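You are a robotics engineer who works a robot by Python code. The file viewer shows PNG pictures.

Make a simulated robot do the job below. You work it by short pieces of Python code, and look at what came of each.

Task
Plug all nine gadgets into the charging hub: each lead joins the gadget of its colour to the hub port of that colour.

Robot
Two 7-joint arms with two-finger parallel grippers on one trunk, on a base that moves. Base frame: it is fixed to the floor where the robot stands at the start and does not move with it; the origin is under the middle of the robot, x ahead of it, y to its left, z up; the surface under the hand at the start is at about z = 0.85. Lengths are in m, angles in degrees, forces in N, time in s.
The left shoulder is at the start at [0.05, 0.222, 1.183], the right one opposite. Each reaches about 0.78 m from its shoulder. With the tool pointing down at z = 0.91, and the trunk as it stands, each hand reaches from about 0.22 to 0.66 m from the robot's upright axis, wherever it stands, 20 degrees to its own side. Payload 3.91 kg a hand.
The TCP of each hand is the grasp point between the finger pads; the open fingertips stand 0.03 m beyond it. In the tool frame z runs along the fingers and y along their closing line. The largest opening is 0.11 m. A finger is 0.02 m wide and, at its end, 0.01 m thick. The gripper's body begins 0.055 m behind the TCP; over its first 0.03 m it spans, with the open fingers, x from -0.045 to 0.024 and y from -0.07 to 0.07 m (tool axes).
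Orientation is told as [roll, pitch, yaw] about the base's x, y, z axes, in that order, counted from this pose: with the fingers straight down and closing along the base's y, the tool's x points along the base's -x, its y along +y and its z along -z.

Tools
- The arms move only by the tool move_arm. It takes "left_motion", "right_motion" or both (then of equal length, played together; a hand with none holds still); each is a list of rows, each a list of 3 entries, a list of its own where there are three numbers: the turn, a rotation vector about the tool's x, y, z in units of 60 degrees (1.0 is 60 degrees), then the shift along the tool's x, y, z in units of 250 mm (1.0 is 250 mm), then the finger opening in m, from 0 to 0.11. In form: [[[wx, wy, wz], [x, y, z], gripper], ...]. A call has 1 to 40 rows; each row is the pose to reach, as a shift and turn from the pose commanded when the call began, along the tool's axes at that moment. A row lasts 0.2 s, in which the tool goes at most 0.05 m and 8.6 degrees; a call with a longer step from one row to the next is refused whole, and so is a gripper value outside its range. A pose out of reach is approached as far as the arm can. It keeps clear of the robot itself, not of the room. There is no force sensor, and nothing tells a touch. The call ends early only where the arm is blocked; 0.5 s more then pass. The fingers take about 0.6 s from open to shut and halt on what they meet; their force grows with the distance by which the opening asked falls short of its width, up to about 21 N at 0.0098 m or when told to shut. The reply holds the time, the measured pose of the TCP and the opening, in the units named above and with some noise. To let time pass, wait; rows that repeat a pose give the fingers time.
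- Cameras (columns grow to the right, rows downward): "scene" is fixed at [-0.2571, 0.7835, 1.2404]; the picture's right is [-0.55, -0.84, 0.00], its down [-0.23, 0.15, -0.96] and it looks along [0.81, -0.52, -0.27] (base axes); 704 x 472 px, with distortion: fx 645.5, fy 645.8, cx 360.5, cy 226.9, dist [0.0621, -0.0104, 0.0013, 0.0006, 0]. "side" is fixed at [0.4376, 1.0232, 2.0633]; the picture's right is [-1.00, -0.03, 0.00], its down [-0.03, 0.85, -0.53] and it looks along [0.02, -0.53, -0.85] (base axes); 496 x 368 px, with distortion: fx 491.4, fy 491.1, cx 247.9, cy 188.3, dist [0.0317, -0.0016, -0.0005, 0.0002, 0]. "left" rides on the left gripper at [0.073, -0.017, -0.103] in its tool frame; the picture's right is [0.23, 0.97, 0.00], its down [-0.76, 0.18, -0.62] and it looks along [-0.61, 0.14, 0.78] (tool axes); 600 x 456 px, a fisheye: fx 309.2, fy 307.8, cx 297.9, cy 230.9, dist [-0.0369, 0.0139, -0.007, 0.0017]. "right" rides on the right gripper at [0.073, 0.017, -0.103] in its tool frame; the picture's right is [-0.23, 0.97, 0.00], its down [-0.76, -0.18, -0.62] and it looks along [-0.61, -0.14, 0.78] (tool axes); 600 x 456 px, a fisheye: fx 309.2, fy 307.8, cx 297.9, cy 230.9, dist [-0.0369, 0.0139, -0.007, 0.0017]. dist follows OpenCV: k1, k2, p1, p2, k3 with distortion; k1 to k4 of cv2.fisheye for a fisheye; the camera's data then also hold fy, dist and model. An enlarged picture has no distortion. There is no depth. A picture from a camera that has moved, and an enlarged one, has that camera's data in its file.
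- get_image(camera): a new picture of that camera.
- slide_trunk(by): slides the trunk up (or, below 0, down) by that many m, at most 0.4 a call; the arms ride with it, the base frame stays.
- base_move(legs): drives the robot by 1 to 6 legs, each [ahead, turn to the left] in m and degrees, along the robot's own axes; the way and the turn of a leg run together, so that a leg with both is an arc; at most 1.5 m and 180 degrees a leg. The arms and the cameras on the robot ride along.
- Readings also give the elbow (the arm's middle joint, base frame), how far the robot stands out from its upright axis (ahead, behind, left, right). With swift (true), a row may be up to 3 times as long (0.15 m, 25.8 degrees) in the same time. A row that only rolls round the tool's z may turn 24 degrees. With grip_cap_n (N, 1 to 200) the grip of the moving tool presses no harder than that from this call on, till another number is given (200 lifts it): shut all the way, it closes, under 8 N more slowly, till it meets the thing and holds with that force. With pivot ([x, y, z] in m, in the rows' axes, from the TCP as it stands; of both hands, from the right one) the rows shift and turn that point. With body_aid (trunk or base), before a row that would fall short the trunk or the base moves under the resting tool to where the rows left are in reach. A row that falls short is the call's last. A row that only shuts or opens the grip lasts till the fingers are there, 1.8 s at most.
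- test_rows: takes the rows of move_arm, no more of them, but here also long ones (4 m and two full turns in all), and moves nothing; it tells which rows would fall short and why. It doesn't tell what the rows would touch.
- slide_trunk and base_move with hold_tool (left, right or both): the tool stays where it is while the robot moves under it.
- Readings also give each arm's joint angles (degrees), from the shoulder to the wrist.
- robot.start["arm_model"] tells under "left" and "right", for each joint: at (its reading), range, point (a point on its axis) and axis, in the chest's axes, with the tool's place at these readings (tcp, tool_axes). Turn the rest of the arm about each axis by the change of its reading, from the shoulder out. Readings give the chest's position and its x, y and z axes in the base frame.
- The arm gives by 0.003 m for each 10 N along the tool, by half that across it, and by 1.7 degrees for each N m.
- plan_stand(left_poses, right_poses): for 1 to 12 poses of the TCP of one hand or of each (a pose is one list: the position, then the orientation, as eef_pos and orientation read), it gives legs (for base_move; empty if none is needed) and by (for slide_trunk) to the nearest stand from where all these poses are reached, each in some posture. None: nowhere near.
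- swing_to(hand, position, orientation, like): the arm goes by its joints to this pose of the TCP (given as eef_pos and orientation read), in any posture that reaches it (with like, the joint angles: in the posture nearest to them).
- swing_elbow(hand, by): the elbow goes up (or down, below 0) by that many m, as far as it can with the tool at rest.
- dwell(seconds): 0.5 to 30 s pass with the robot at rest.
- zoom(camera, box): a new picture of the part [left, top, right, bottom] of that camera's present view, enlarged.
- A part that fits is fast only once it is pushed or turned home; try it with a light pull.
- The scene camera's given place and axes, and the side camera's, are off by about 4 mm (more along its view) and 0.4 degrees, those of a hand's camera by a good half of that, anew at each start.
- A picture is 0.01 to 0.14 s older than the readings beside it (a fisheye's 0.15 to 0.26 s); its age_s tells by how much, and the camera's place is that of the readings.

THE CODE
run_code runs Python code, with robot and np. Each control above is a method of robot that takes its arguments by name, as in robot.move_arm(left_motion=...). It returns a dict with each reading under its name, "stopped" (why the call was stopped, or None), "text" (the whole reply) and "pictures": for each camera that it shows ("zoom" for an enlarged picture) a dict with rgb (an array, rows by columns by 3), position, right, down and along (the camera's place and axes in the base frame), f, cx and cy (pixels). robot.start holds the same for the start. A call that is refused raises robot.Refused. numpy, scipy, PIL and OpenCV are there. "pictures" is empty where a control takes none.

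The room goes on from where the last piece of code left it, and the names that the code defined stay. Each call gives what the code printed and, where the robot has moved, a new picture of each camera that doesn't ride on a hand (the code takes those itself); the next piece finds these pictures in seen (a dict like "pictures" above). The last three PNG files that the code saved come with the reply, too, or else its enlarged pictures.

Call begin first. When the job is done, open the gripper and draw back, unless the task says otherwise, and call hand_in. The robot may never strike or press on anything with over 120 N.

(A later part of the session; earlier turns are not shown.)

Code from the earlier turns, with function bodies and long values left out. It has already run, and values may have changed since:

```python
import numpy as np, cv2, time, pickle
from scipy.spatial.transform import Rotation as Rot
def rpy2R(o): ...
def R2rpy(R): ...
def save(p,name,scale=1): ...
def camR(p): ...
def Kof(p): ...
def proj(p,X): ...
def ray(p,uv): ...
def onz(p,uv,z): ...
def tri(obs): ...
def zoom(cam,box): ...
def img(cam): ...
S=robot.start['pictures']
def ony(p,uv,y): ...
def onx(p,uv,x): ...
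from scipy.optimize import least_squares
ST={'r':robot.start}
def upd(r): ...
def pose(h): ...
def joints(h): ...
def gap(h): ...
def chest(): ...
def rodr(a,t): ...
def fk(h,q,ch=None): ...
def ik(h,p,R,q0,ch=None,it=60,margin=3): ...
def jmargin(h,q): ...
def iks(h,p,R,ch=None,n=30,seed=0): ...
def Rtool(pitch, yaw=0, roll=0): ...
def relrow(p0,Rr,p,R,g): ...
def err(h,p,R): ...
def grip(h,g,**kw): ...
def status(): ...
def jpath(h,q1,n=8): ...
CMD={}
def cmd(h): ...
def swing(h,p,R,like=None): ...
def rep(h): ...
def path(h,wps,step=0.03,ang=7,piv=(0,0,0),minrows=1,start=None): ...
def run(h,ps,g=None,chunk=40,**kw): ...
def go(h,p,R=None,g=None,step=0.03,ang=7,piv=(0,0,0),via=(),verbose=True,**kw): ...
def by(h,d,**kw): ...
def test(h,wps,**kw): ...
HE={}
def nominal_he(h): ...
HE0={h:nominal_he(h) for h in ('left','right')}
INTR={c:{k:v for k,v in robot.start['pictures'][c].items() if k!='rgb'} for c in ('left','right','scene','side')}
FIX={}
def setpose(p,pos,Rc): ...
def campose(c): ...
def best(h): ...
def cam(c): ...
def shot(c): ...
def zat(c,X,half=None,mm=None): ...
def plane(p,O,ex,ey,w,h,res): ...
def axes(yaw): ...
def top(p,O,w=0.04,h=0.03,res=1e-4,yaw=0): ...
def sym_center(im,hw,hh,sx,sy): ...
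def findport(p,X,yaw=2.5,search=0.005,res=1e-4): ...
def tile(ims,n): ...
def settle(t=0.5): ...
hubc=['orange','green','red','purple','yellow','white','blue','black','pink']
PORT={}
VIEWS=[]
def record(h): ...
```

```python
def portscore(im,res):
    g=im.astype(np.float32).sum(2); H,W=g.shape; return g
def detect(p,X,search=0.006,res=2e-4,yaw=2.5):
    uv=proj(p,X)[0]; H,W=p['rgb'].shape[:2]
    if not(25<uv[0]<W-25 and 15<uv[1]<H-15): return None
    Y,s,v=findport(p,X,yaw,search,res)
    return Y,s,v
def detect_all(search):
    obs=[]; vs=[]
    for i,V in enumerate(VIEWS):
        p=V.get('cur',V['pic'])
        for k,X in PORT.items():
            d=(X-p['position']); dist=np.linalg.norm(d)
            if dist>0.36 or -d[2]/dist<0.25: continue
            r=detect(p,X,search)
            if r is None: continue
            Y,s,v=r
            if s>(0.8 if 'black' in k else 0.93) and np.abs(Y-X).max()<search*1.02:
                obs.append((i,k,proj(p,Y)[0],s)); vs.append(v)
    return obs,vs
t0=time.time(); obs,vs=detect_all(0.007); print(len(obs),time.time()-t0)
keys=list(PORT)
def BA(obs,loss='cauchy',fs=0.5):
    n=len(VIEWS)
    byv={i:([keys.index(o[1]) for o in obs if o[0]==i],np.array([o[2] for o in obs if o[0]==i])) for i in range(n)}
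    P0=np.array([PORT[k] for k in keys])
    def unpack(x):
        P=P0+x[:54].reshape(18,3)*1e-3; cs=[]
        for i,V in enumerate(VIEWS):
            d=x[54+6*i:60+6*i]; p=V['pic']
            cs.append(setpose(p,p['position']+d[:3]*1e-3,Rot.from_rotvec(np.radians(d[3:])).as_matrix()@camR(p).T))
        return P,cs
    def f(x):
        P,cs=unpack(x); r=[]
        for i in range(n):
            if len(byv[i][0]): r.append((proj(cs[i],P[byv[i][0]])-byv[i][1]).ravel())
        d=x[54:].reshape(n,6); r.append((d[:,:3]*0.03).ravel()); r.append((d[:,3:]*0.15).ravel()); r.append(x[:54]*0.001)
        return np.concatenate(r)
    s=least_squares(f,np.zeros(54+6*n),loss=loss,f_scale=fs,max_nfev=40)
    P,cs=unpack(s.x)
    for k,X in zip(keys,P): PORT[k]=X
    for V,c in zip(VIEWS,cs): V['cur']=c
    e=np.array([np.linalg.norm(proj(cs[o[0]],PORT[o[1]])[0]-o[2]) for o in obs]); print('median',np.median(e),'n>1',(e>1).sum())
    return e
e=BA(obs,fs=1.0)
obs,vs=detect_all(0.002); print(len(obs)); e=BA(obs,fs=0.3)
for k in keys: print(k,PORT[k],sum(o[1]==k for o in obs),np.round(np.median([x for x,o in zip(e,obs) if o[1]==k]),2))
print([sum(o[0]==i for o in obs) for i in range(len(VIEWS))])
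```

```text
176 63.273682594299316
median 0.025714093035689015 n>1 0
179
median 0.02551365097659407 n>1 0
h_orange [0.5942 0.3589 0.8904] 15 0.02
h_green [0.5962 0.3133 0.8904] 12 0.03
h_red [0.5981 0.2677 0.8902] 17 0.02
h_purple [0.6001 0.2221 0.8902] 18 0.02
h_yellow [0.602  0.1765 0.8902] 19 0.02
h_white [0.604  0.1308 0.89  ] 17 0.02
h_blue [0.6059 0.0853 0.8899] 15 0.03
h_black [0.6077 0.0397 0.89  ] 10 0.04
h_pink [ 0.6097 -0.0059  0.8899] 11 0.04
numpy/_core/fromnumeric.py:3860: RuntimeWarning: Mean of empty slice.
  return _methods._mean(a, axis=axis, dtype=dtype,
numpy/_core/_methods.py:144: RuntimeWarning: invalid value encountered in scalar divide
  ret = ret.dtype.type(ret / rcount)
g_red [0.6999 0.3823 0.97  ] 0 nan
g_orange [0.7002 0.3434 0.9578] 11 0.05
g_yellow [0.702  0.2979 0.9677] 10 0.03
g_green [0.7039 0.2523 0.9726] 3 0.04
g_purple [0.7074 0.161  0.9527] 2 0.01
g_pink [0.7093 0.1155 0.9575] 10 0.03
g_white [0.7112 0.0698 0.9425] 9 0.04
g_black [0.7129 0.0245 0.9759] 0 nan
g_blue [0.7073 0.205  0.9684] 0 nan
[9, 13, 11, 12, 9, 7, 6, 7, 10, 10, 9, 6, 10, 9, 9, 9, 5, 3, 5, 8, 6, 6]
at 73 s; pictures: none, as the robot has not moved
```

```python
dv=(PORT['g_white']-PORT['g_orange'])/6; dv[2]=0
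for c,i in (('red',-1),('blue',3),('black',7)):
    X=PORT['g_orange']+dv*i; zs=np.arange(0.955,0.99,0.002); sc_=[]
    for z in zs:
        X[2]=z; s=[]
        for V in VIEWS:
            p=V['cur']; d=X-p['position']; uv=proj(p,X)[0]
            if np.linalg.norm(d)<0.33 and 25<uv[0]<575 and 15<uv[1]<440 and -d[2]/np.linalg.norm(d)>0.25:
                a=top(p,X,0.014,0.009,2e-4,2.5).astype(float); a-=a.mean((0,1)); s.append((a*a[::-1,::-1]).sum()/((a*a).sum()+a.size*3))
        sc_.append(np.mean(s))
    X[2]=zs[np.argmax(sc_)]; print(c,X,np.round(sc_,2)); PORT['g_'+c]=X.copy()
obs,vs=detect_all(0.003); print(len(obs)); e=BA(obs,fs=0.2)
for k in keys: print(k,PORT[k],sum(o[1]==k for o in obs),np.round(np.median([x for x,o in zip(e,obs) if o[1]==k]),2))
def he_fit(h,src):
    Vs=[V for i,V in enumerate(VIEWS) if V['h']==h and sum(o[0]==i for o in obs)>=6]
    def tp(V):
        if src=='fk': return fk(h,V['q'],VIEWS[0]['ch'])[:2]
        if src=='pic':
            return None
        return V[src]
    def f(x,ret=False):
        t=HE0[h][0]+x[:3]*1e-3; Rc=Rot.from_rotvec(np.radians(x[3:6])).as_matrix()@HE0[h][1]
        RX=Rot.from_rotvec(np.radians(x[9:12])).as_matrix(); c0=np.array([0.6,0.2,0.95]); r=[]
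        for V in Vs:
            P,R=tp(V); c=V['cur']; Rt=camR(c).T@Rc.T; Pt=c['position']-Rt@t
            Pp=RX@(P-c0)+c0+x[6:9]*1e-3
            r.append(np.r_[(Pt-Pp)*1000,np.degrees(Rot.from_matrix(Rt@(RX@R).T).as_rotvec())*3])
        if ret: return np.array(r),t,Rc
        return np.r_[np.ravel(r),x[:3]*0.02,x[6:9]*0.05]
    s=least_squares(f,np.zeros(12)); r,t,Rc=f(s.x,True); r[:,3:]/=3
    print(h,src,'t',t*1000,'drot',s.x[3:6],'X',s.x[6:],'rms',np.sqrt((r**2).mean(0)))
    return r,t,Rc
for h in ('left','right'):
    for src in ('cmd','read','fk'):
        r,t,Rc=he_fit(h,src)
        if src=='cmd': print(np.round(r,2))
```

```text
red [0.6984 0.3891 0.973 ] [-0.22 -0.38 -0.31 -0.36 -0.43 -0.43 -0.38 -0.47 -0.34  0.56 -0.43 -0.41 -0.24 -0.24 -0.44 -0.53 -0.44 -0.38]
blue [0.7057 0.2066 0.973 ] [-0.43 -0.33 -0.31 -0.28 -0.22 -0.11 -0.22 -0.35 -0.22  0.12 -0.18 -0.09 -0.05 -0.12 -0.26 -0.26 -0.16 -0.11]
black [0.7131 0.0242 0.973 ] [-0.19 -0.16 -0.15 -0.24 -0.11 -0.07 -0.09 -0.02 -0.04  0.01 -0.19 -0.09 -0.13 -0.27 -0.24 -0.27 -0.22 -0.19]
181
median 0.02736192549489997 n>1 0
h_orange [0.5938 0.3594 0.8907] 15 0.03
h_green [0.5959 0.3138 0.8906] 12 0.03
h_red [0.598  0.2682 0.8903] 17 0.03
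h_purple [0.6001 0.2226 0.8902] 18 0.02
h_yellow [0.6021 0.177  0.8901] 19 0.03
h_white [0.6042 0.1314 0.8899] 17 0.02
h_blue [0.6063 0.0858 0.8897] 15 0.03
h_black [0.6083 0.0402 0.8897] 10 0.04
h_pink [ 0.6104 -0.0054  0.8895] 11 0.03
g_red [0.6978 0.3896 0.9732] 2 0.0
g_orange [0.6998 0.3442 0.9581] 11 0.05
g_yellow [0.7018 0.2986 0.9679] 10 0.03
g_green [0.7038 0.253  0.9727] 3 0.04
g_purple [0.7077 0.1618 0.9526] 2 0.01
g_pink [0.7096 0.1162 0.9573] 10 0.03
g_white [0.7117 0.0705 0.9422] 9 0.04
g_black [0.7131 0.0242 0.973 ] 0 nan
g_blue [0.7057 0.2066 0.973 ] 0 nan
left cmd t [ 70.8854 -15.3941 -98.8615] drot [-0.1251 -0.0928 -0.0484] X [-3.8245 -1.2365  2.5722 -0.2262 -0.0807  0.1327] rms [0.7008 0.8945 1.1825 0.117  0.0921 0.1685]
[[-1.39  0.79 -1.84 -0.01 -0.08  0.28]
 [-0.17  1.13  1.55  0.12  0.02 -0.13]
 [ 0.06  1.11  1.37 -0.1   0.2   0.26]
 [-0.17  0.09 -0.34  0.16  0.03  0.  ]
 [ 0.69 -0.78 -0.45  0.09 -0.03 -0.11]
 [ 0.41 -0.31 -1.48  0.13 -0.07  0.03]
 [-0.47 -0.54  0.21 -0.18  0.01 -0.12]
 [ 1.03 -1.51  0.99 -0.04 -0.13 -0.18]]
left read t [  70.9143  -14.3528 -101.0659] drot [0.1776 0.326  0.1361] X [ 0.3875 -0.8421 -0.1976  0.1971 -0.2981  0.6335] rms [0.5157 0.5402 0.1832 0.0729 0.0797 0.0675]
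left fk t [  70.5914  -14.1955 -100.3503] drot [ 0.0752 -0.2636 -0.0678] X [-1.8495 -1.5131 -2.3894  0.223   0.3232  0.4136] rms [0.3259 0.5835 0.4724 0.0886 0.0732 0.0384]
right cmd t [  72.221    18.58   -104.2898] drot [-0.4287  0.3945  0.1559] X [-1.0658 -2.0254 -0.4256 -0.0664 -0.5419  0.0759] rms [0.8219 0.7064 0.7246 0.128  0.1504 0.1381]
[[ 0.12  0.54  0.16  0.1  -0.1  -0.07]
 [ 0.39  0.18 -1.78  0.12 -0.17 -0.02]
 [ 0.97  0.68 -0.22  0.09  0.03  0.25]
 [-0.78 -1.06  0.67  0.13  0.02 -0.03]
 [-0.33  0.48 -0.06 -0.15 -0.1  -0.27]
 [ 0.19 -0.14 -0.33 -0.03  0.39 -0.02]
 [ 0.56 -0.75  0.86  0.08  0.05 -0.05]
 [ 1.17 -0.48  0.16  0.19 -0.16  0.04]
 [-0.73 -0.19 -0.55 -0.2   0.13  0.23]
 [-1.81 -0.68  0.13 -0.13 -0.05 -0.09]
 [ 0.26  1.42  0.95  0.09  0.04 -0.  ]]
right read t [  75.8892   18.5197 -104.4717] drot [-0.044  -0.114   0.4247] X [ 0.2228  0.0462  0.0742  0.0681 -0.0261  0.5555] rms [0.5354 0.8513 0.5997 0.0825 0.1178 0.04  ]
right fk t [  74.0979   18.2323 -106.8707] drot [0.0509 0.3821 0.1392] X [ 1.1184  0.4443 -0.4539  0.3153 -0.45    0.3325] rms [0.2184 0.3586 0.9296 0.0688 0.0819 0.0884]
at 73 s; pictures: none, as the robot has not moved
```

```python
def pnp(p,ks,search=0.003,prior=(0.02,0.1),it=2,res=2e-4,thr=0.9,verbose=False):
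    p0=p
    for j in range(it):
        ob=[]
        for k in ks:
            X=PORT[k]; d=X-p['position']; dist=np.linalg.norm(d)
            if dist>0.36 or -d[2]/dist<0.2: continue
            r=detect(p,X,search if j==0 else 0.0008,res)
            if r is not None and r[1]>(thr-0.1 if 'black' in k else thr): ob.append((k,proj(p,r[0])[0]))
        if not ob: return p,[],None
        P=np.array([PORT[o[0]] for o in ob]); U=np.array([o[1] for o in ob])
        mk=lambda x:setpose(p0,p0['position']+x[:3]*1e-3,Rot.from_rotvec(np.radians(x[3:])).as_matrix()@camR(p0).T)
        s=least_squares(lambda x:np.r_[(proj(mk(x),P)-U).ravel(),x[:3]*prior[0],x[3:]*prior[1]],np.zeros(6),loss='cauchy',f_scale=0.3)
        p=mk(s.x)
    e=np.linalg.norm(proj(p,P)-U,axis=1)
    return p,[o[0] for o in ob],e
HE['left']=(np.array([70.8,-14.4,-100.7])*1e-3,Rot.from_rotvec(np.radians([0.1,0.0,0.0])).as_matrix()@HE0['left'][1])
HE['right']=(np.array([74.5,18.4,-105.0])*1e-3,Rot.from_rotvec(np.radians([-0.1,0.2,0.2])).as_matrix()@HE0['right'][1])
def toolof(h,c):
    t,Rc=HE[h]; R=camR(c).T@Rc.T; return c['position']-R@t,R
go('left',(0.56,0.30,1.0),Rtool(-35,2.5))
res=[]
for d in [(0,0,0),(0,0,0),(0.5,0,0),(0.5,0,0),(0.5,0,0),(-0.5,0,0),(-0.5,0,0),(0,0.5,0),(0,0.5,0),(0,-0.5,0),(0,0,-1),(0,0,-1),(0,0,-3),(0,0,-5),(0,0,10),(0,0,-10)]:
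    by('left',np.array(d)*1e-3,verbose=False); settle(0.5)
    p=img('left'); c,ks,e=pnp(setpose(p,*campose('left')),keys,search=0.006)
    P,R=toolof('left',c); Pc,Rc=cmd('left')
    print(d,'true-cmd',np.round((P-Pc)*1000,2),np.round(np.degrees(Rot.from_matrix(R@Rc.T).as_rotvec()),2),'read-cmd',err('left',Pc,Rc)[0],'fk',np.round((fk('left',joints('left'),VIEWS[0]['ch'])[0]-Pc)*1000,1),len(ks),np.round(np.median(e),2),joints('left'))
```

```text
left cmd [0.56 0.3  1.  ] [  0.  -35.    2.5] err [ 0.2 -0.2 -0.3] [-0.32 -0.11 -0.13] gap 0.11 q [ 65.4  32.6 -76.2 116.7  37.2 -91.   76.2] elb [0.37 0.57 1.12]
(0, 0, 0) true-cmd [-1.53 -1.26  0.31] [-0.17 -0.01  0.18] read-cmd [ 0.2 -0.1 -0.2] fk [-0.1 -0.   0.1] 9 0.03 [ 65.4  32.7 -76.1 116.8  37.3 -90.9  76.1]
(0, 0, 0) true-cmd [-1.52 -1.17  0.37] [-0.15 -0.01  0.2 ] read-cmd [ 0.2  0.  -0.1] fk [-0.4 -0.  -0.5] 8 0.04 [ 65.4  32.7 -76.2 116.8  37.3 -90.9  76.1]
(0.5, 0, 0) true-cmd [-2.03 -1.21  0.37] [-0.15 -0.02  0.2 ] read-cmd [-0.3  0.  -0.1] fk [-0.9 -0.  -0.5] 8 0.04 [ 65.4  32.7 -76.2 116.8  37.3 -90.9  76.1]
(0.5, 0, 0) true-cmd [-1.73 -1.77 -0.66] [-0.17 -0.02  0.18] read-cmd [ 0.4 -1.   0.5] fk [-0.2  0.1 -1.3] 9 0.05 [ 65.3  32.6 -76.2 116.5  37.1 -90.8  76.1]
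(0.5, 0, 0) true-cmd [-2.22 -1.73 -0.62] [-0.17 -0.03  0.19] read-cmd [ 0.  -1.   0.6] fk [-0.7  0.1 -1.3] 9 0.05 [ 65.3  32.6 -76.2 116.5  37.1 -90.8  76.1]
(-0.5, 0, 0) true-cmd [-1.67 -1.71 -0.62] [-0.16 -0.01  0.18] read-cmd [ 0.5 -0.9  0.6] fk [-0.2  0.1 -1.3] 9 0.05 [ 65.3  32.6 -76.2 116.5  37.1 -90.8  76.1]
(-0.5, 0, 0) true-cmd [-2.08 -1.19 -0.63] [-0.15 -0.01  0.21] read-cmd [-1.5  0.2 -1.1] fk [-0.7 -0.2 -0.8] 9 0.04 [ 65.3  32.7 -76.2 116.8  37.1 -90.8  76.1]
(0, 0.5, 0) true-cmd [-2.36 -0.23 -0.63] [-0.17 -0.04  0.19] read-cmd [-1.4  1.1  0.6] fk [-0.9  1.3 -1.2] 8 0.04 [ 65.2  33.  -76.1 116.9  37.2 -90.8  76. ]
(0, 0.5, 0) true-cmd [-2.31 -0.75 -0.61] [-0.17 -0.04  0.18] read-cmd [-1.4  0.6  0.6] fk [-0.9  0.8 -1.2] 9 0.03 [ 65.2  33.  -76.1 116.9  37.2 -90.8  76. ]
(0, -0.5, 0) true-cmd [-1.99 -1.73  0.56] [-0.15 -0.01  0.21] read-cmd [-1.  -0.1  1. ] fk [-0.4 -0.1  0.2] 9 0.04 [ 65.4  32.7 -76.1 116.8  37.2 -91.   76.1]
(0, 0, -1) true-cmd [-2.01 -1.68  0.46] [-0.17 -0.02  0.19] read-cmd [-1.   0.8 -0.2] fk [-0.5 -0.  -0.2] 9 0.06 [ 65.2  32.7 -76.1 116.7  37.1 -90.9  76.1]
(0, 0, -1) true-cmd [-1.96 -1.68  1.51] [-0.16 -0.02  0.18] read-cmd [-1.   0.8  0.8] fk [-0.1  0.   1.5] 9 0.03 [ 65.3  32.7 -76.1 116.7  37.1 -90.9  76.1]
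(0, 0, -3) true-cmd [-2.87 -1.18  2.09] [-0.16 -0.04  0.19] read-cmd [-1.2  0.4  2.2] fk [-1.4  0.9  1.1] 9 0.05 [ 64.9  32.9 -76.3 116.8  36.8 -90.7  76.2]
(0, 0, -5) true-cmd [-1.84 -1.41  1.32] [-0.16  0.    0.19] read-cmd [-1.4 -0.5  1.3] fk [-0.4 -0.1  3.6] 8 0.03 [ 65.8  33.  -77.8 116.5  36.9 -89.6  77. ]
(0, 0, 10) true-cmd [-2.87 -0.69  1.1 ] [-0.18 -0.06  0.17] read-cmd [-2.2  1.   1.7] fk [-1.6  0.7  3. ] 8 0.04 [ 66.6  33.1 -76.9 117.2  38.2 -90.8  76.7]
(0, 0, -10) true-cmd [-1.51 -1.32  1.7 ] [-0.18 -0.07  0.17] read-cmd [-0.3 -0.2  1.9] fk [-0.1 -0.4  3.8] 7 0.04 [ 65.6  32.9 -77.5 116.4  36.9 -89.7  76.7]
at 90 s; pictures: scene, side
```

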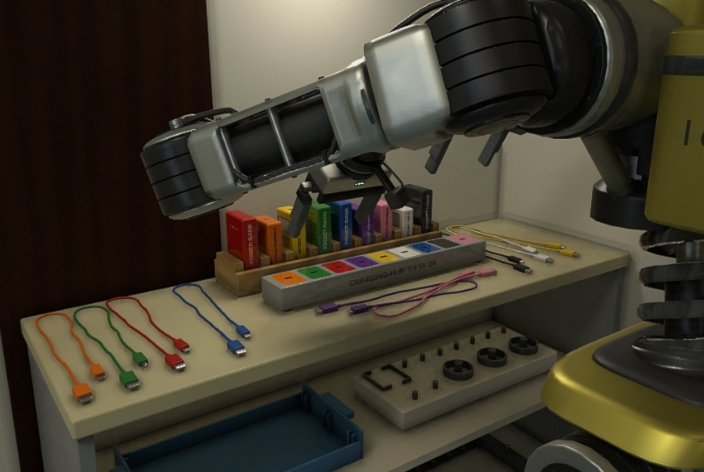

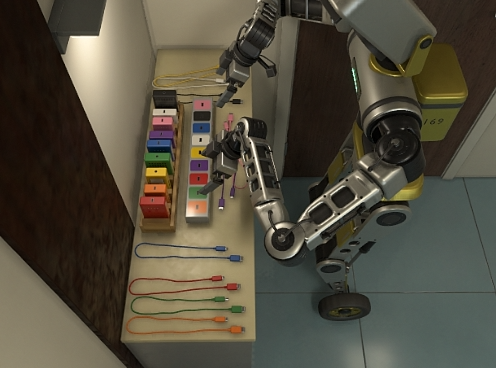

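```python
go('left',(0.56,0.30,1.0),Rtool(-35,2.5),verbose=False)
P00=cmd('left')[0]; cprev=None
ks=['h_orange','h_green','h_red','h_purple','h_yellow','g_orange','g_yellow','g_green']
SW=[]
for d in [(0,0,0)]+[(0.3,0,0)]*10+[(0,0.3,0)]*10+[(0,0,-0.3)]*8+[(-0.3,0,0)]*6:
    by('left',np.array(d)*1e-3,verbose=False); settle(0.5)
    p=img('left'); c,kk,e=pnp(setpose(p,*campose('left')),ks,search=0.006)
    P,R=toolof('left',c); Pc,Rc=cmd('left'); SW.append((Pc,P))
    print(np.round((Pc-P00)*1000,1),'true',np.round((P-P00)*1000,2),np.round(np.degrees(Rot.from_matrix(R@Rc.T).as_rotvec()),2),'read',np.round((pose('left')[0]-P00)*1000,1),len(kk),joints('left'),ST['r']['time_s'],ST['r']['chest position'])
```

```text
[0. 0. 0.] true [-1.55 -0.86  1.4 ] [-0.14 -0.    0.22] read [0.1 0.8 2. ] 6 [ 66.5  32.9 -76.6 117.   38.1 -90.9  76.5] 91.0 [0.0994, 0.189, 1.2181]
[0.3 0.  0. ] true [-1.61 -1.    1.41] [-0.12  0.03  0.24] read [0.  0.7 1.9] 7 [ 66.5  32.9 -76.6 117.   38.1 -90.9  76.5] 91.8 [0.0994, 0.189, 1.2181]
[0.6 0.  0. ] true [-1.11 -0.04  1.35] [-0.15 -0.01  0.23] read [0.8 1.7 1.1] 6 [ 66.5  33.  -76.6 116.9  38.2 -90.8  76.4] 92.9 [0.0994, 0.189, 1.2181]
[0.9 0.  0. ] true [-0.27 -0.5   1.39] [-0.16 -0.03  0.23] read [1.4 0.9 2.6] 7 [ 66.5  32.9 -76.6 116.7  38.2 -90.7  76.3] 93.8 [0.0994, 0.189, 1.2181]
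[1.2 0.  0. ] true [-0.78 -1.31  0.33] [-0.19 -0.    0.17] read [ 0.3 -0.2 -0.4] 7 [ 66.4  32.8 -76.7 116.7  38.  -90.8  76.5] 94.7 [0.0994, 0.189, 1.2181]
[1.5 0.  0. ] true [-0.8  -1.37  0.41] [-0.15 -0.02  0.22] read [ 0.3 -0.2 -0.3] 7 [ 66.4  32.8 -76.7 116.7  38.  -90.8  76.5] 95.5 [0.0994, 0.189, 1.2181]
[1.8 0.  0. ] true [-0.81 -1.36  0.4 ] [-0.15 -0.02  0.23] read [ 0.3 -0.1 -0.3] 7 [ 66.4  32.8 -76.7 116.7  38.  -90.8  76.5] 96.3 [0.0994, 0.189, 1.2181]
[2.1 0.  0. ] true [-0.19 -0.4   0.38] [-0.18 -0.01  0.17] read [1.7 0.6 0.7] 6 [ 66.4  32.9 -76.6 116.7  38.  -90.6  76.3] 97.4 [0.0994, 0.189, 1.2181]
[2.4 0.  0. ] true [ 0.65 -0.88 -0.71] [-0.16  0.    0.2 ] read [2.6 1.5 0. ] 7 [ 66.3  32.8 -76.7 116.4  37.9 -90.5  76.3] 98.4 [0.0994, 0.189, 1.2181]
[2.7 0.  0. ] true [ 0.64 -1.08 -0.61] [-0.15 -0.    0.2 ] read [2.6 1.4 0.1] 7 [ 66.3  32.8 -76.7 116.4  37.9 -90.5  76.3] 99.2 [0.0994, 0.189, 1.2181]
[3. 0. 0.] true [ 0.65 -1.03 -0.63] [-0.15 -0.    0.21] read [2.6 1.5 0.1] 7 [ 66.3  32.8 -76.7 116.4  37.9 -90.5  76.3] 100.0 [0.0994, 0.189, 1.2181]
[3.  0.3 0. ] true [ 0.65 -1.02 -0.63] [-0.15  0.    0.2 ] read [2.6 1.5 0. ] 7 [ 66.3  32.8 -76.7 116.4  37.9 -90.5  76.3] 100.8 [0.0994, 0.189, 1.2181]
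[3.  0.6 0. ] true [ 1.22 -0.18  0.43] [-0.14  0.    0.22] read [2.3 2.1 0.6] 7 [ 66.4  32.9 -76.6 116.4  38.1 -90.5  76.1] 101.7 [0.0994, 0.189, 1.2181]
[3.  0.9 0. ] true [ 1.16 -0.17  0.38] [-0.14  0.01  0.23] read [2.2 2.1 0.5] 7 [ 66.4  32.9 -76.6 116.4  38.1 -90.5  76.1] 102.5 [0.0994, 0.189, 1.2181]
[3.  1.2 0. ] true [ 1.2  -0.24  0.41] [-0.13  0.03  0.21] read [2.2 2.  0.5] 7 [ 66.4  32.9 -76.6 116.4  38.1 -90.5  76.1] 103.3 [0.0994, 0.189, 1.2181]
[3.  1.5 0. ] true [ 1.21 -0.24  0.43] [-0.13  0.04  0.22] read [2.2 2.  0.6] 7 [ 66.4  32.9 -76.6 116.4  38.1 -90.5  76.1] 104.1 [0.0994, 0.189, 1.2181]
[3.  1.8 0. ] true [ 1.21 -0.23  0.42] [-0.13  0.03  0.22] read [2.2 2.  0.6] 7 [ 66.4  32.9 -76.6 116.4  38.1 -90.5  76.1] 104.9 [0.0994, 0.189, 1.2181]
[3.  2.1 0. ] true [ 1.21 -0.24  0.43] [-0.13  0.03  0.22] read [2.2 2.  0.6] 7 [ 66.4  32.9 -76.6 116.4  38.1 -90.5  76.1] 105.7 [0.0994, 0.189, 1.2181]
[3.  2.4 0. ] true [1.03 0.71 0.37] [-0.15  0.    0.22] read [2.7 4.  0.7] 7 [ 66.4  33.  -76.5 116.5  38.1 -90.4  76. ] 106.9 [0.0994, 0.1889, 1.2181]
[3.  2.7 0. ] true [0.21 0.98 0.47] [-0.13  0.03  0.21] read [1.2 3.2 1.9] 7 [ 66.3  33.2 -76.5 116.7  38.1 -90.5  76.1] 107.8 [0.0994, 0.189, 1.2181]
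[3. 3. 0.] true [0.74 2.04 1.4 ] [-0.15 -0.01  0.21] read [2.  4.2 2.9] 7 [ 66.4  33.3 -76.4 116.7  38.2 -90.4  75.9] 108.8 [0.0994, 0.189, 1.2181]
[ 3.   3.  -0.3] true [0.24 2.38 0.83] [-0.17 -0.01  0.19] read [1.8 2.8 1.8] 7 [ 66.3  33.4 -76.4 116.8  38.2 -90.4  76. ] 110.0 [0.0994, 0.189, 1.2181]
[ 3.   3.  -0.6] true [ 0.26  2.09 -0.04] [-0.11  0.02  0.25] read [2.6 3.9 0.1] 7 [ 66.2  33.4 -76.5 116.7  38.  -90.3  76. ] 110.8 [0.0994, 0.189, 1.2181]
[ 3.   3.  -0.9] true [-0.33  1.42 -0.17] [-0.16 -0.02  0.21] read [0.1 3.2 0.5] 7 [ 66.2  33.3 -76.5 116.8  38.  -90.5  76.1] 111.8 [0.0994, 0.189, 1.2181]
[ 3.   3.  -1.2] true [-0.35  1.48 -1.3 ] [-0.2  -0.04  0.15] read [ 1.4  3.2 -0.7] 7 [ 66.1  33.3 -76.6 116.8  37.8 -90.4  76.1] 112.9 [0.0994, 0.189, 1.2181]
[ 3.   3.  -1.5] true [-0.3   1.5  -1.21] [-0.19 -0.02  0.17] read [ 1.4  3.3 -0.6] 6 [ 66.1  33.3 -76.6 116.8  37.8 -90.4  76.1] 113.7 [0.0994, 0.189, 1.2181]
[ 3.   3.  -1.8] true [-0.3   1.51 -1.21] [-0.2  -0.03  0.16] read [ 1.4  3.3 -0.6] 6 [ 66.1  33.3 -76.6 116.8  37.8 -90.4  76.1] 114.5 [0.0994, 0.189, 1.2181]
[ 3.   3.  -2.1] true [-0.33  1.47 -1.21] [-0.19 -0.03  0.18] read [ 1.4  3.3 -0.6] 6 [ 66.1  33.3 -76.6 116.8  37.8 -90.4  76.1] 115.3 [0.0994, 0.189, 1.2181]
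[ 3.   3.  -2.4] true [-0.34  1.38 -2.2 ] [-0.16  0.    0.22] read [ 1.6  2.  -2.2] 7 [ 66.   33.3 -76.7 116.7  37.7 -90.3  76.2] 116.3 [0.0994, 0.189, 1.2181]
[ 2.7  3.  -2.4] true [-1.29  1.8  -2.19] [-0.12  0.    0.28] read [ 1.8  4.  -2.1] 7 [ 65.9  33.4 -76.7 117.   37.7 -90.3  76.2] 117.3 [0.0994, 0.189, 1.2181]
[ 2.4  3.  -2.4] true [-1.18  2.01 -1.27] [-0.18 -0.03  0.17] read [ 0.2  3.8 -0.3] 7 [ 66.   33.4 -76.6 117.   37.8 -90.4  76.2] 118.3 [0.0994, 0.189, 1.2181]
[ 2.1  3.  -2.4] true [-1.19  2.02 -1.35] [-0.19 -0.04  0.15] read [ 0.2  3.7 -0.3] 7 [ 66.   33.4 -76.6 117.   37.8 -90.4  76.2] 119.1 [0.0994, 0.189, 1.2181]
[ 1.8  3.  -2.4] true [-1.23  2.06 -1.37] [-0.2  -0.05  0.15] read [ 0.2  3.7 -0.3] 7 [ 66.   33.4 -76.6 117.   37.8 -90.4  76.2] 119.9 [0.0994, 0.189, 1.2181]
[ 1.5  3.  -2.4] true [-1.23  2.09 -1.38] [-0.21 -0.05  0.14] read [ 0.2  3.7 -0.3] 7 [ 66.   33.4 -76.6 117.   37.8 -90.4  76.2] 120.7 [0.0994, 0.189, 1.2181]
[ 1.2  3.  -2.4] true [-1.27  1.91 -2.33] [-0.15 -0.01  0.22] read [ 0.4  3.1 -2.1] 6 [ 65.9  33.4 -76.6 117.   37.6 -90.3  76.2] 121.7 [0.0994, 0.189, 1.2181]
at 122 s; pictures: scene, side
```

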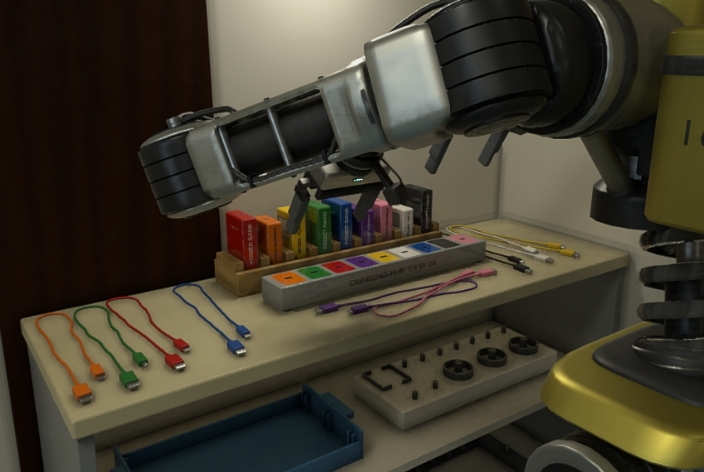

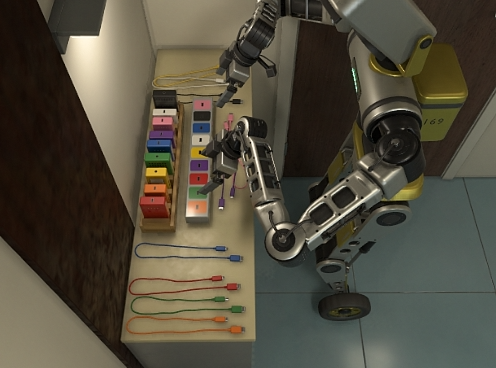

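```python
def base(legs):
    b0=np.array(ST['r']['robot x, y, heading']); c0=np.array(ST['r']['chest position'])
    r=upd(robot.base_move(legs=[[float(a),float(b)] for a,b in legs])); settle(0.5); b1=np.array(ST['r']['robot x, y, heading'])
    Rz=Rot.from_euler('z',b1[2]-b0[2],degrees=True).as_matrix()
    for h in CMD:
        p,R=CMD[h]; q=Rz@(p-np.r_[b0[:2],0])+np.r_[b1[:2],0]; CMD[h]=(q,Rz@R)
        e,a=err(h,*CMD[h]); CMD[h]=(q+0.5e-3*e,Rz@R); rep(h)
    print('base',b1,ST['r']['chest position'],ST['r']['stands out'])
    return r
def trunk(d):
    r=upd(robot.slide_trunk(by=float(d))); settle(0.5)
    for h in CMD: CMD[h]=(CMD[h][0]+np.array([0,0,d]),CMD[h][1]); rep(h)
go('left',(0.54,0.40,1.08),Rtool(-25,2.5))
base([[-0.10,0],[0,35],[0.15,0],[0,-35.7],[0.03,0]])
```

```text
left cmd [0.54 0.4  1.08] [ -0.  -25.    2.5] err [-1.5  1.8  0.6] [-0.08 -0.3  -0.44] gap 0.11 q [ 73.5  50.3 -64.2 121.4  64.4 -95.4  62.7] elb [0.32 0.64 1.17]
left cmd [0.5833 0.4897 1.0798] [ -0.  -25.    2.5] err [-0.25  1.2  -0.25] [-0.08 -0.2  -0.44] gap 0.11 q [ 73.5  50.3 -64.1 121.2  64.5 -95.5  62.5] elb [0.37 0.73 1.17]
right cmd [0.5746 0.1587 1.0694] [ -0.  -30.    2.5] err [ 1.05  0.2  -0.6 ] [0.17 0.11 0.5 ] gap 0.1101 q [  64.5   41.   -59.1  128.4   52.1 -104.4   71.3] elb [ 0.43 -0.11  1.13]
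base [0.1433 0.2783 3.2   ] [0.1451, 0.276, 1.2212] [0.473, 0.293, 0.507, 0.474]
at 130 s; pictures: scene, side
```

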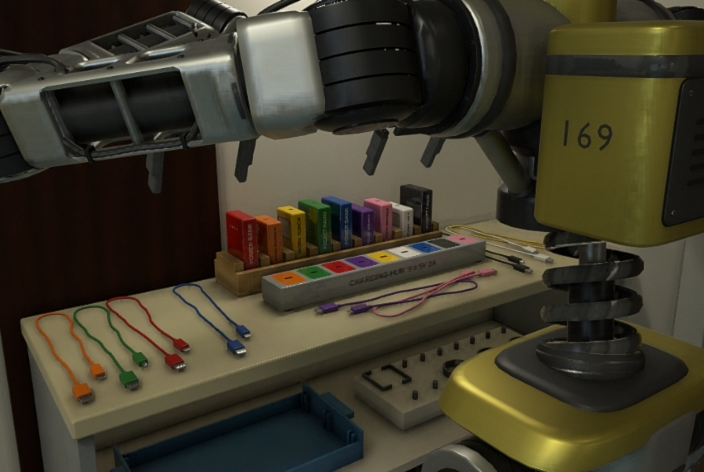

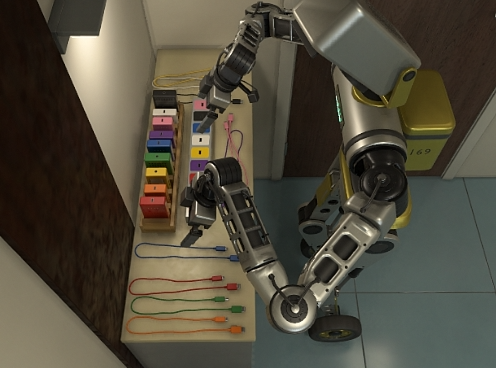

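```python
# level the map along the hub
Ph=np.array([PORT['h_'+c] for c in hubc]); c0=Ph.mean(0); u=Ph[0]-Ph[-1]; u/=np.linalg.norm(u); u2=u.copy(); u2[2]=0; u2/=np.linalg.norm(u2)
ax=np.cross(u,u2); Rl=Rot.from_rotvec(ax).as_matrix()
for k in keys:
    if k not in('g_blue','g_black'): PORT[k]=Rl@(PORT[k]-c0)+c0
for V in VIEWS: V['cur']=setpose(V['cur'],Rl@(V['cur']['position']-c0)+c0,Rl@camR(V['cur']).T)
YAW=np.degrees(np.arctan2(-u2[0],u2[1])); print('yaw',YAW)
dv=(PORT['g_white']-PORT['g_orange'])/6; dv[2]=0
for c,i in (('blue',3),('black',7)): X=PORT['g_orange']+dv*i; X[2]=0.9727; PORT['g_'+c]=X
for k in keys: print(k,PORT[k])
def fixcal(c,pics):
    p0=pics[0]; pos,Rc=np.array(p0['position']),camR(p0).T; cur=(pos,Rc)
    for it,search in enumerate((0.012,0.002)):
        ob=[]
        for p in pics:
            q=setpose(p,*cur)
            for k in keys:
                r=detect(q,PORT[k],search,3e-4)
                if r is not None and r[1]>0.85: ob.append((p,k,proj(q,r[0])[0]))
        mk=lambda x:(pos+x[:3]*1e-3,Rot.from_rotvec(np.radians(x[3:])).as_matrix()@Rc)
        f=lambda x:np.r_[np.concatenate([(proj(setpose(p,*mk(x)),PORT[k])[0]-uv)*500/p['f'] for p,k,uv in ob]),x[:3]*0.01,x[3:]*0.1]
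        s=least_squares(f,np.zeros(6),loss='cauchy',f_scale=0.2); cur=mk(s.x)
        print(c,len(ob),s.x,np.median(np.abs(s.fun[:-6])))
    FIX[c]=cur
fixcal('side',[S['side']])
fixcal('scene',[zoom('scene',[215,195,365,295]),zoom('scene',[340,175,490,275])])
RP=Rtool(40,2.5)
for tip in [(0.48,0.68,0.856),(0.52,0.657,0.856),(0.49,0.49,0.856)]:
    p=np.array(tip)-0.025*RP[:,2]
    print(test('left',[((0.55,0.6,1.0),Rtool(0,2.5)),(p+[0,0,0.05],RP),(p,RP)]))
```

```text
yaw 2.610487741743582
h_orange [0.5938 0.3594 0.8901]
h_green [0.5959 0.3138 0.8901]
h_red [0.598  0.2682 0.89  ]
h_purple [0.6001 0.2226 0.89  ]
h_yellow [0.6021 0.177  0.8901]
h_white [0.6042 0.1314 0.89  ]
h_blue [0.6063 0.0858 0.89  ]
h_black [0.6083 0.0402 0.8901]
h_pink [ 0.6104 -0.0054  0.8901]
g_red [0.6978 0.3899 0.9725]
g_orange [0.6998 0.3444 0.9576]
g_yellow [0.7018 0.2988 0.9675]
g_green [0.7038 0.2533 0.9725]
g_purple [0.7077 0.162  0.9526]
g_pink [0.7096 0.1165 0.9576]
g_white [0.7117 0.0707 0.9426]
g_black [0.7137 0.0251 0.9727]
g_blue [0.7058 0.2076 0.9727]
side 11 [-12.3516 -11.2179  -9.3641   0.3468  -0.2239   0.3363] 0.05513610866735748
side 11 [-12.4694 -11.1774  -9.3565   0.3462  -0.2299   0.3357] 0.0550558860862194
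scene 19 [  7.8984 -13.4104  -9.579   -0.2357  -0.1491   0.3312] 0.014018757110183716
scene 19 [  7.876  -13.454   -9.5985  -0.2352  -0.1505   0.3335] 0.01221415619881443
every row is in reach
every row is in reach
every row is in reach
at 130 s; pictures: scene, side, 331_zoom.png, 332_zoom.png
```

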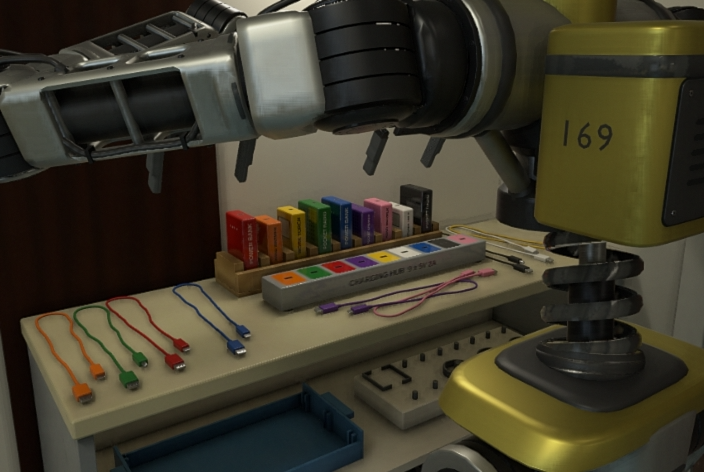

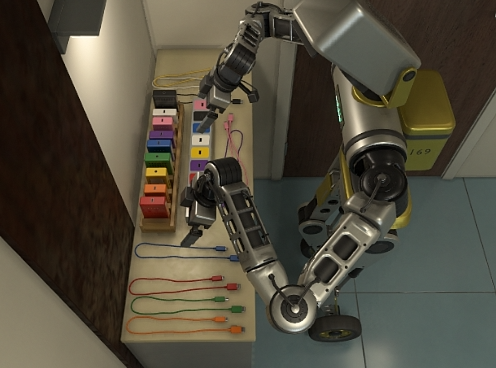

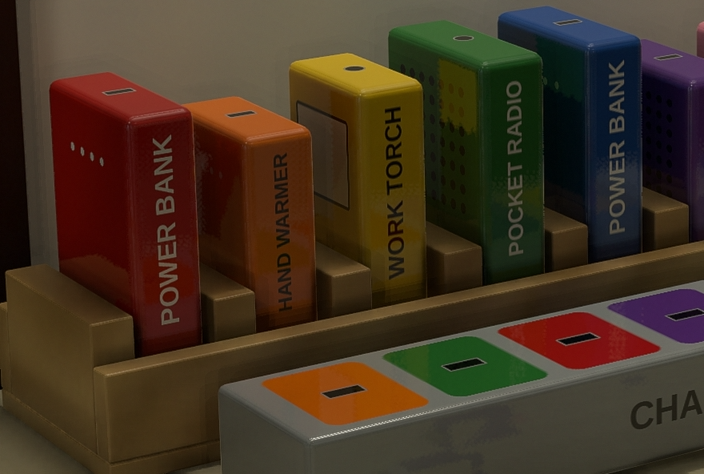

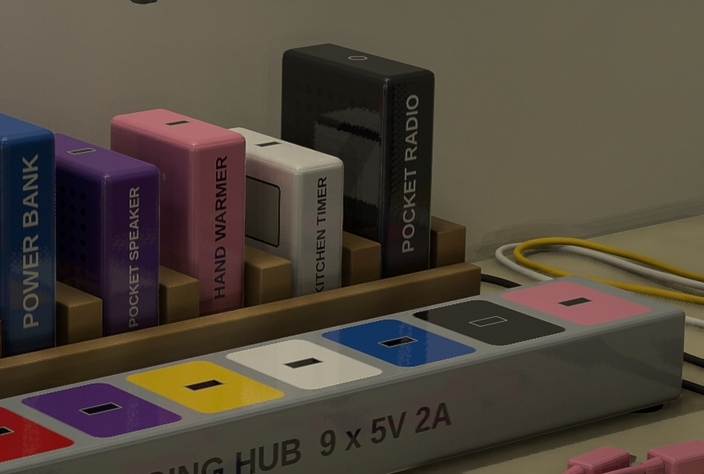

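```python
Ph=np.array([PORT['h_'+c] for c in hubc]); sc_=0.046*8/np.linalg.norm(Ph[0]-Ph[-1]); print(sc_)
c0=Ph.mean(0)
for k in keys: PORT[k]=sc_*(PORT[k]-c0)+c0
for V in VIEWS: V['cur']=setpose(V['cur'],sc_*(V['cur']['position']-c0)+c0,camR(V['cur']).T)
for c in FIX: FIX[c]=(sc_*(FIX[c][0]-c0)+c0,FIX[c][1]); print(c,(FIX[c][0]-INTR[c]['position'])*1000)
for h in ('left','right'):
    for src in ('cmd','read','fk'): he_fit(h,src)
sdp=setpose(S['side'],*FIX['side']); scp=setpose(S['scene'],*FIX['scene'])
print(tri([(sdp,(236,330)),(scp,(82,392))]))
go('left',(0.55,0.62,1.0),Rtool(0,2.5))
go('left',np.array((0.48,0.678,0.856))-0.025*RP[:,2]+[0,0,0.05],RP,g=0.04); settle()
p=shot('left'); save(p,'l.png',1.5)
z=zat('left',(0.48,0.678,0.856),50); save(z,'z1.png',1.5)
```

```text
1.007779353405505
side [-13.8462  -4.6814  -0.3022]
scene [ 1.2531 -8.8404 -6.9477]
left cmd t [  70.7494  -15.24   -100.0417] drot [-0.1407 -0.0351 -0.0744] X [-4.507  -0.0943  3.1876 -0.4214 -0.147   0.1012] rms [0.7306 0.8852 1.145  0.1158 0.0936 0.1682]
left read t [  70.7674  -14.1918 -102.2447] drot [0.1636 0.3846 0.1111] X [-0.287   0.2944  0.4196  0.0028 -0.3647  0.6041] rms [0.5371 0.3062 0.1721 0.0697 0.0779 0.0699]
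left fk t [  70.4636  -14.0349 -101.5292] drot [ 0.0613 -0.2074 -0.0935] X [-2.525  -0.385  -1.7751  0.0292  0.2587  0.3826] rms [0.1881 0.3037 0.4298 0.0854 0.0697 0.0358]
right cmd t [  72.1353   18.3721 -105.616 ] drot [-0.432   0.4608  0.1678] X [-1.6214 -2.154   0.0259 -0.2578 -0.6183  0.0862] rms [0.6696 0.808  0.7761 0.1303 0.1508 0.1404]
right read t [  75.8191   18.3251 -105.7971] drot [-0.046  -0.0493  0.4362] X [-0.3362 -0.0814  0.5225 -0.1222 -0.1     0.5652] rms [0.4843 0.8165 0.507  0.0824 0.118  0.0388]
right fk t [  74.0158   18.044  -108.1947] drot [0.0496 0.4463 0.15  ] X [ 0.5598  0.3122 -0.0048  0.126  -0.5237  0.3426] rms [0.1076 0.2157 0.8183 0.0745 0.0826 0.0926]
(array([0.4705, 0.6824, 0.8549]), [array([-0. , -0.6]), array([-1.3,  0.7])])
left cmd [0.55 0.62 1.  ] [0.  0.  2.5] err [-0.6  2.2  0.3] [-0.1  0.1 -0.6] gap 0.11 q [ 64.8  64.1 -64.2 105.   80.4 -95.4  36.7] elb [0.3  0.77 1.17]
left cmd [0.4961 0.6787 0.9252] [ 0.  40.   2.5] err [1.45 1.8  1.15] [-0.38 -0.01 -0.38] gap 0.0407 q [  66.8   53.4  -82.5   71.3   92.7 -113.3   18. ] elb [0.35 0.74 1.15]
at 134 s; pictures: scene, side, l.png, z1.png
```

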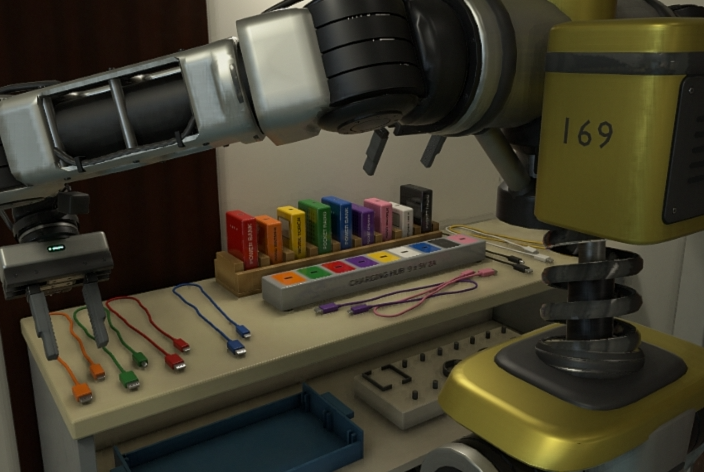

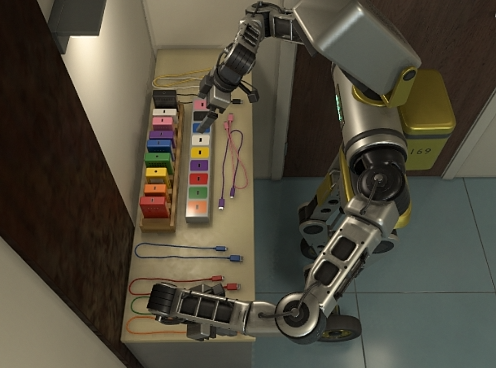

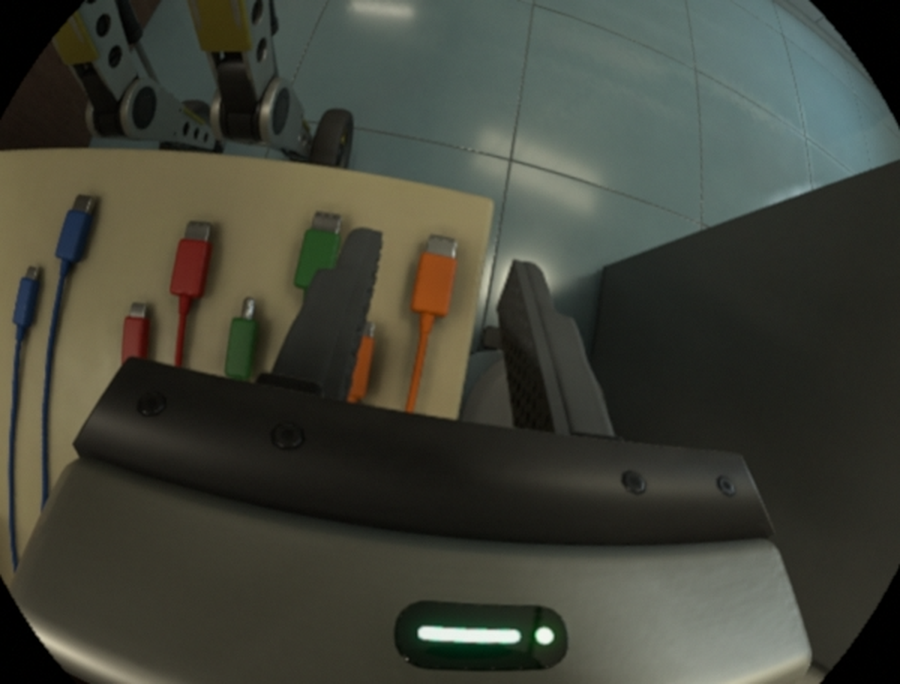

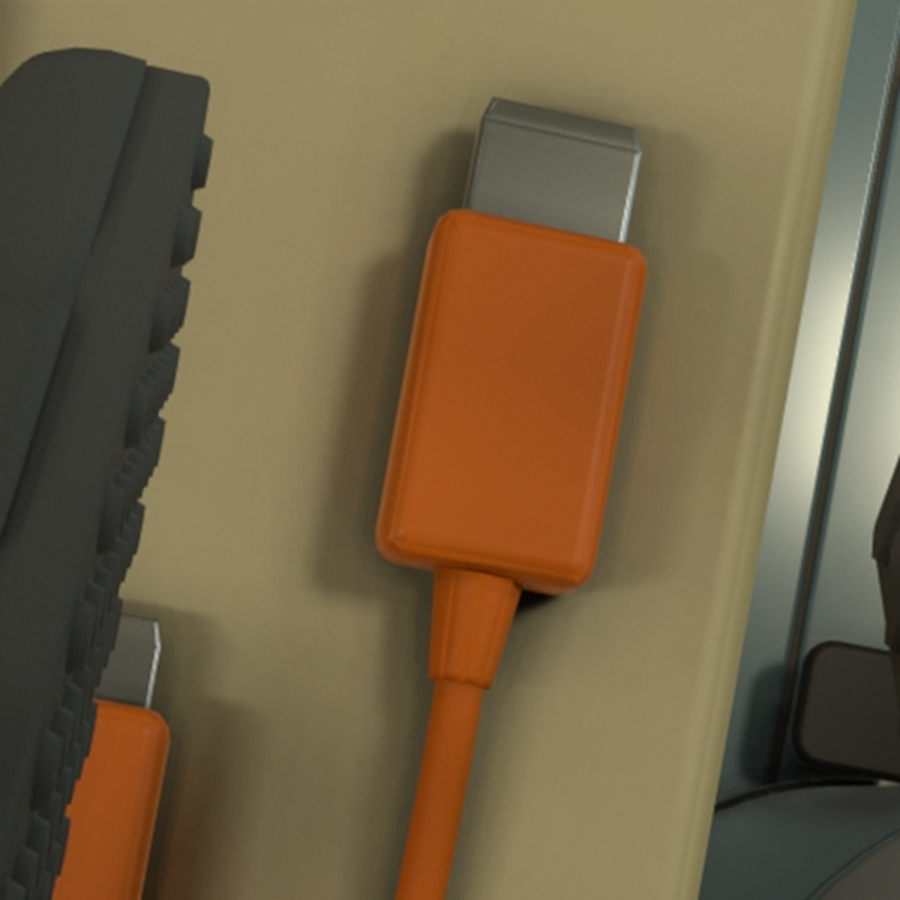

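```python
HE['left']=he_fit('left','fk')[1:]; HE['right']=he_fit('right','fk')[1:]
HE['right']=(np.array([74.3,18.1,-106.8])*1e-3,HE['right'][1])
def best(h):
    P,R=fk(h,joints(h),CH['c']); X=XA[h]; return X[1]@(P-X[2])+X[2]+X[0],X[1]@R
CH={'c':(np.array([0.1445,0.277,1.2205]),Rot.from_euler('z',3.2,degrees=True).as_matrix())}
cc=np.array([0.6,0.2,0.95])
XA={'left':[np.array([-2.5,-0.4,-1.8])*1e-3,Rot.from_rotvec(np.radians([0.03,0.26,0.38])).as_matrix(),cc],'right':[np.array([0.6,0.3,-1.0])*1e-3,Rot.from_rotvec(np.radians([0.13,-0.52,0.34])).as_matrix(),cc]}
print(VIEWS[0]['ch'],chest())
print(best('left')[0],cmd('left')[0],pose('left')[0])
def grid(im,res,step=0.005,scale=1):
    im=np.ascontiguousarray(im).copy(); H,W=im.shape[:2]; n=step/res; ov=im.copy()
    for k in range(-40,41):
        x=int(round(W//2+k*n)); y=int(round(H//2+k*n)); col=(0,255,255) if k else (255,255,255)
        if 0<=x<W: cv2.line(ov,(x,0),(x,H),col,1)
        if 0<=y<H: cv2.line(ov,(0,y),(W,y),col,1)
    return cv2.addWeighted(ov,0.35,im,0.65,0)
zl=setpose(z,*campose('left'))
zs=zat('scene',(0.485,0.675,0.865),58); save(zs,'z1.png',2)
save(grid(top(zl,(0.475,0.68,0.858),0.035,0.06,6e-5),6e-5),'z2.png')
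```

```text
left fk t [  70.4636  -14.0349 -101.5292] drot [ 0.0613 -0.2074 -0.0935] X [-2.525  -0.385  -1.7751  0.0292  0.2587  0.3826] rms [0.1881 0.3037 0.4298 0.0854 0.0697 0.0358]
right fk t [  74.0158   18.044  -108.1947] drot [0.0496 0.4463 0.15  ] X [ 0.5598  0.3122 -0.0048  0.126  -0.5237  0.3426] rms [0.1076 0.2157 0.8183 0.0745 0.0826 0.0926]
(array([0.0992, 0.1883, 1.2207]), array([[ 0.9984, -0.0563,  0.    ],
       [ 0.0563,  0.9984,  0.    ],
       [ 0.    ,  0.    ,  1.    ]])) (array([0.1435, 0.277 , 1.2222]), array([[ 0.9984, -0.0564,  0.    ],
       [ 0.0564,  0.9984,  0.    ],
       [ 0.    ,  0.    ,  1.    ]]))
Traceback (most recent call last):
  File "code26", line 9, in <module>
    print(best('left')[0],cmd('left')[0],pose('left')[0])
          ~~~~^^^^^^^^
  File "code26", line 4, in best
    P,R=fk(h,joints(h),CH['c']); X=XA[h]; return X[1]@(P-X[2])+X[2]+X[0],X[1]@R
    ^^^
ValueError: too many values to unpack (expected 2)
at 134 s; pictures: none, as the robot has not moved
```

```python
def best(h):
    P,R=fk(h,joints(h),CH['c'])[:2]; X=XA[h]; return X[1]@(P-X[2])+X[2]+X[0],X[1]@R
print(best('left')[0],cmd('left')[0],pose('left')[0])
def grid(im,res,step=0.005,scale=1):
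    im=np.ascontiguousarray(im).copy(); H,W=im.shape[:2]; n=step/res; ov=im.copy()
    for k in range(-40,41):
        x=int(round(W//2+k*n)); y=int(round(H//2+k*n)); col=(0,255,255) if k else (255,255,255)
        if 0<=x<W: cv2.line(ov,(x,0),(x,H),col,1)
        if 0<=y<H: cv2.line(ov,(0,y),(W,y),col,1)
    return cv2.addWeighted(ov,0.35,im,0.65,0)
zl=setpose(z,*campose('left'))
zs=zat('scene',(0.485,0.675,0.865),58); save(zs,'z1.png',2)
save(grid(top(zl,(0.475,0.68,0.858),0.035,0.06,6e-5),6e-5),'z2.png')
```

```text
[0.4929 0.6789 0.9228] [0.4961 0.6787 0.9252] [0.4977 0.6807 0.9264]
at 134 s; pictures: z1.png, z2.png
```

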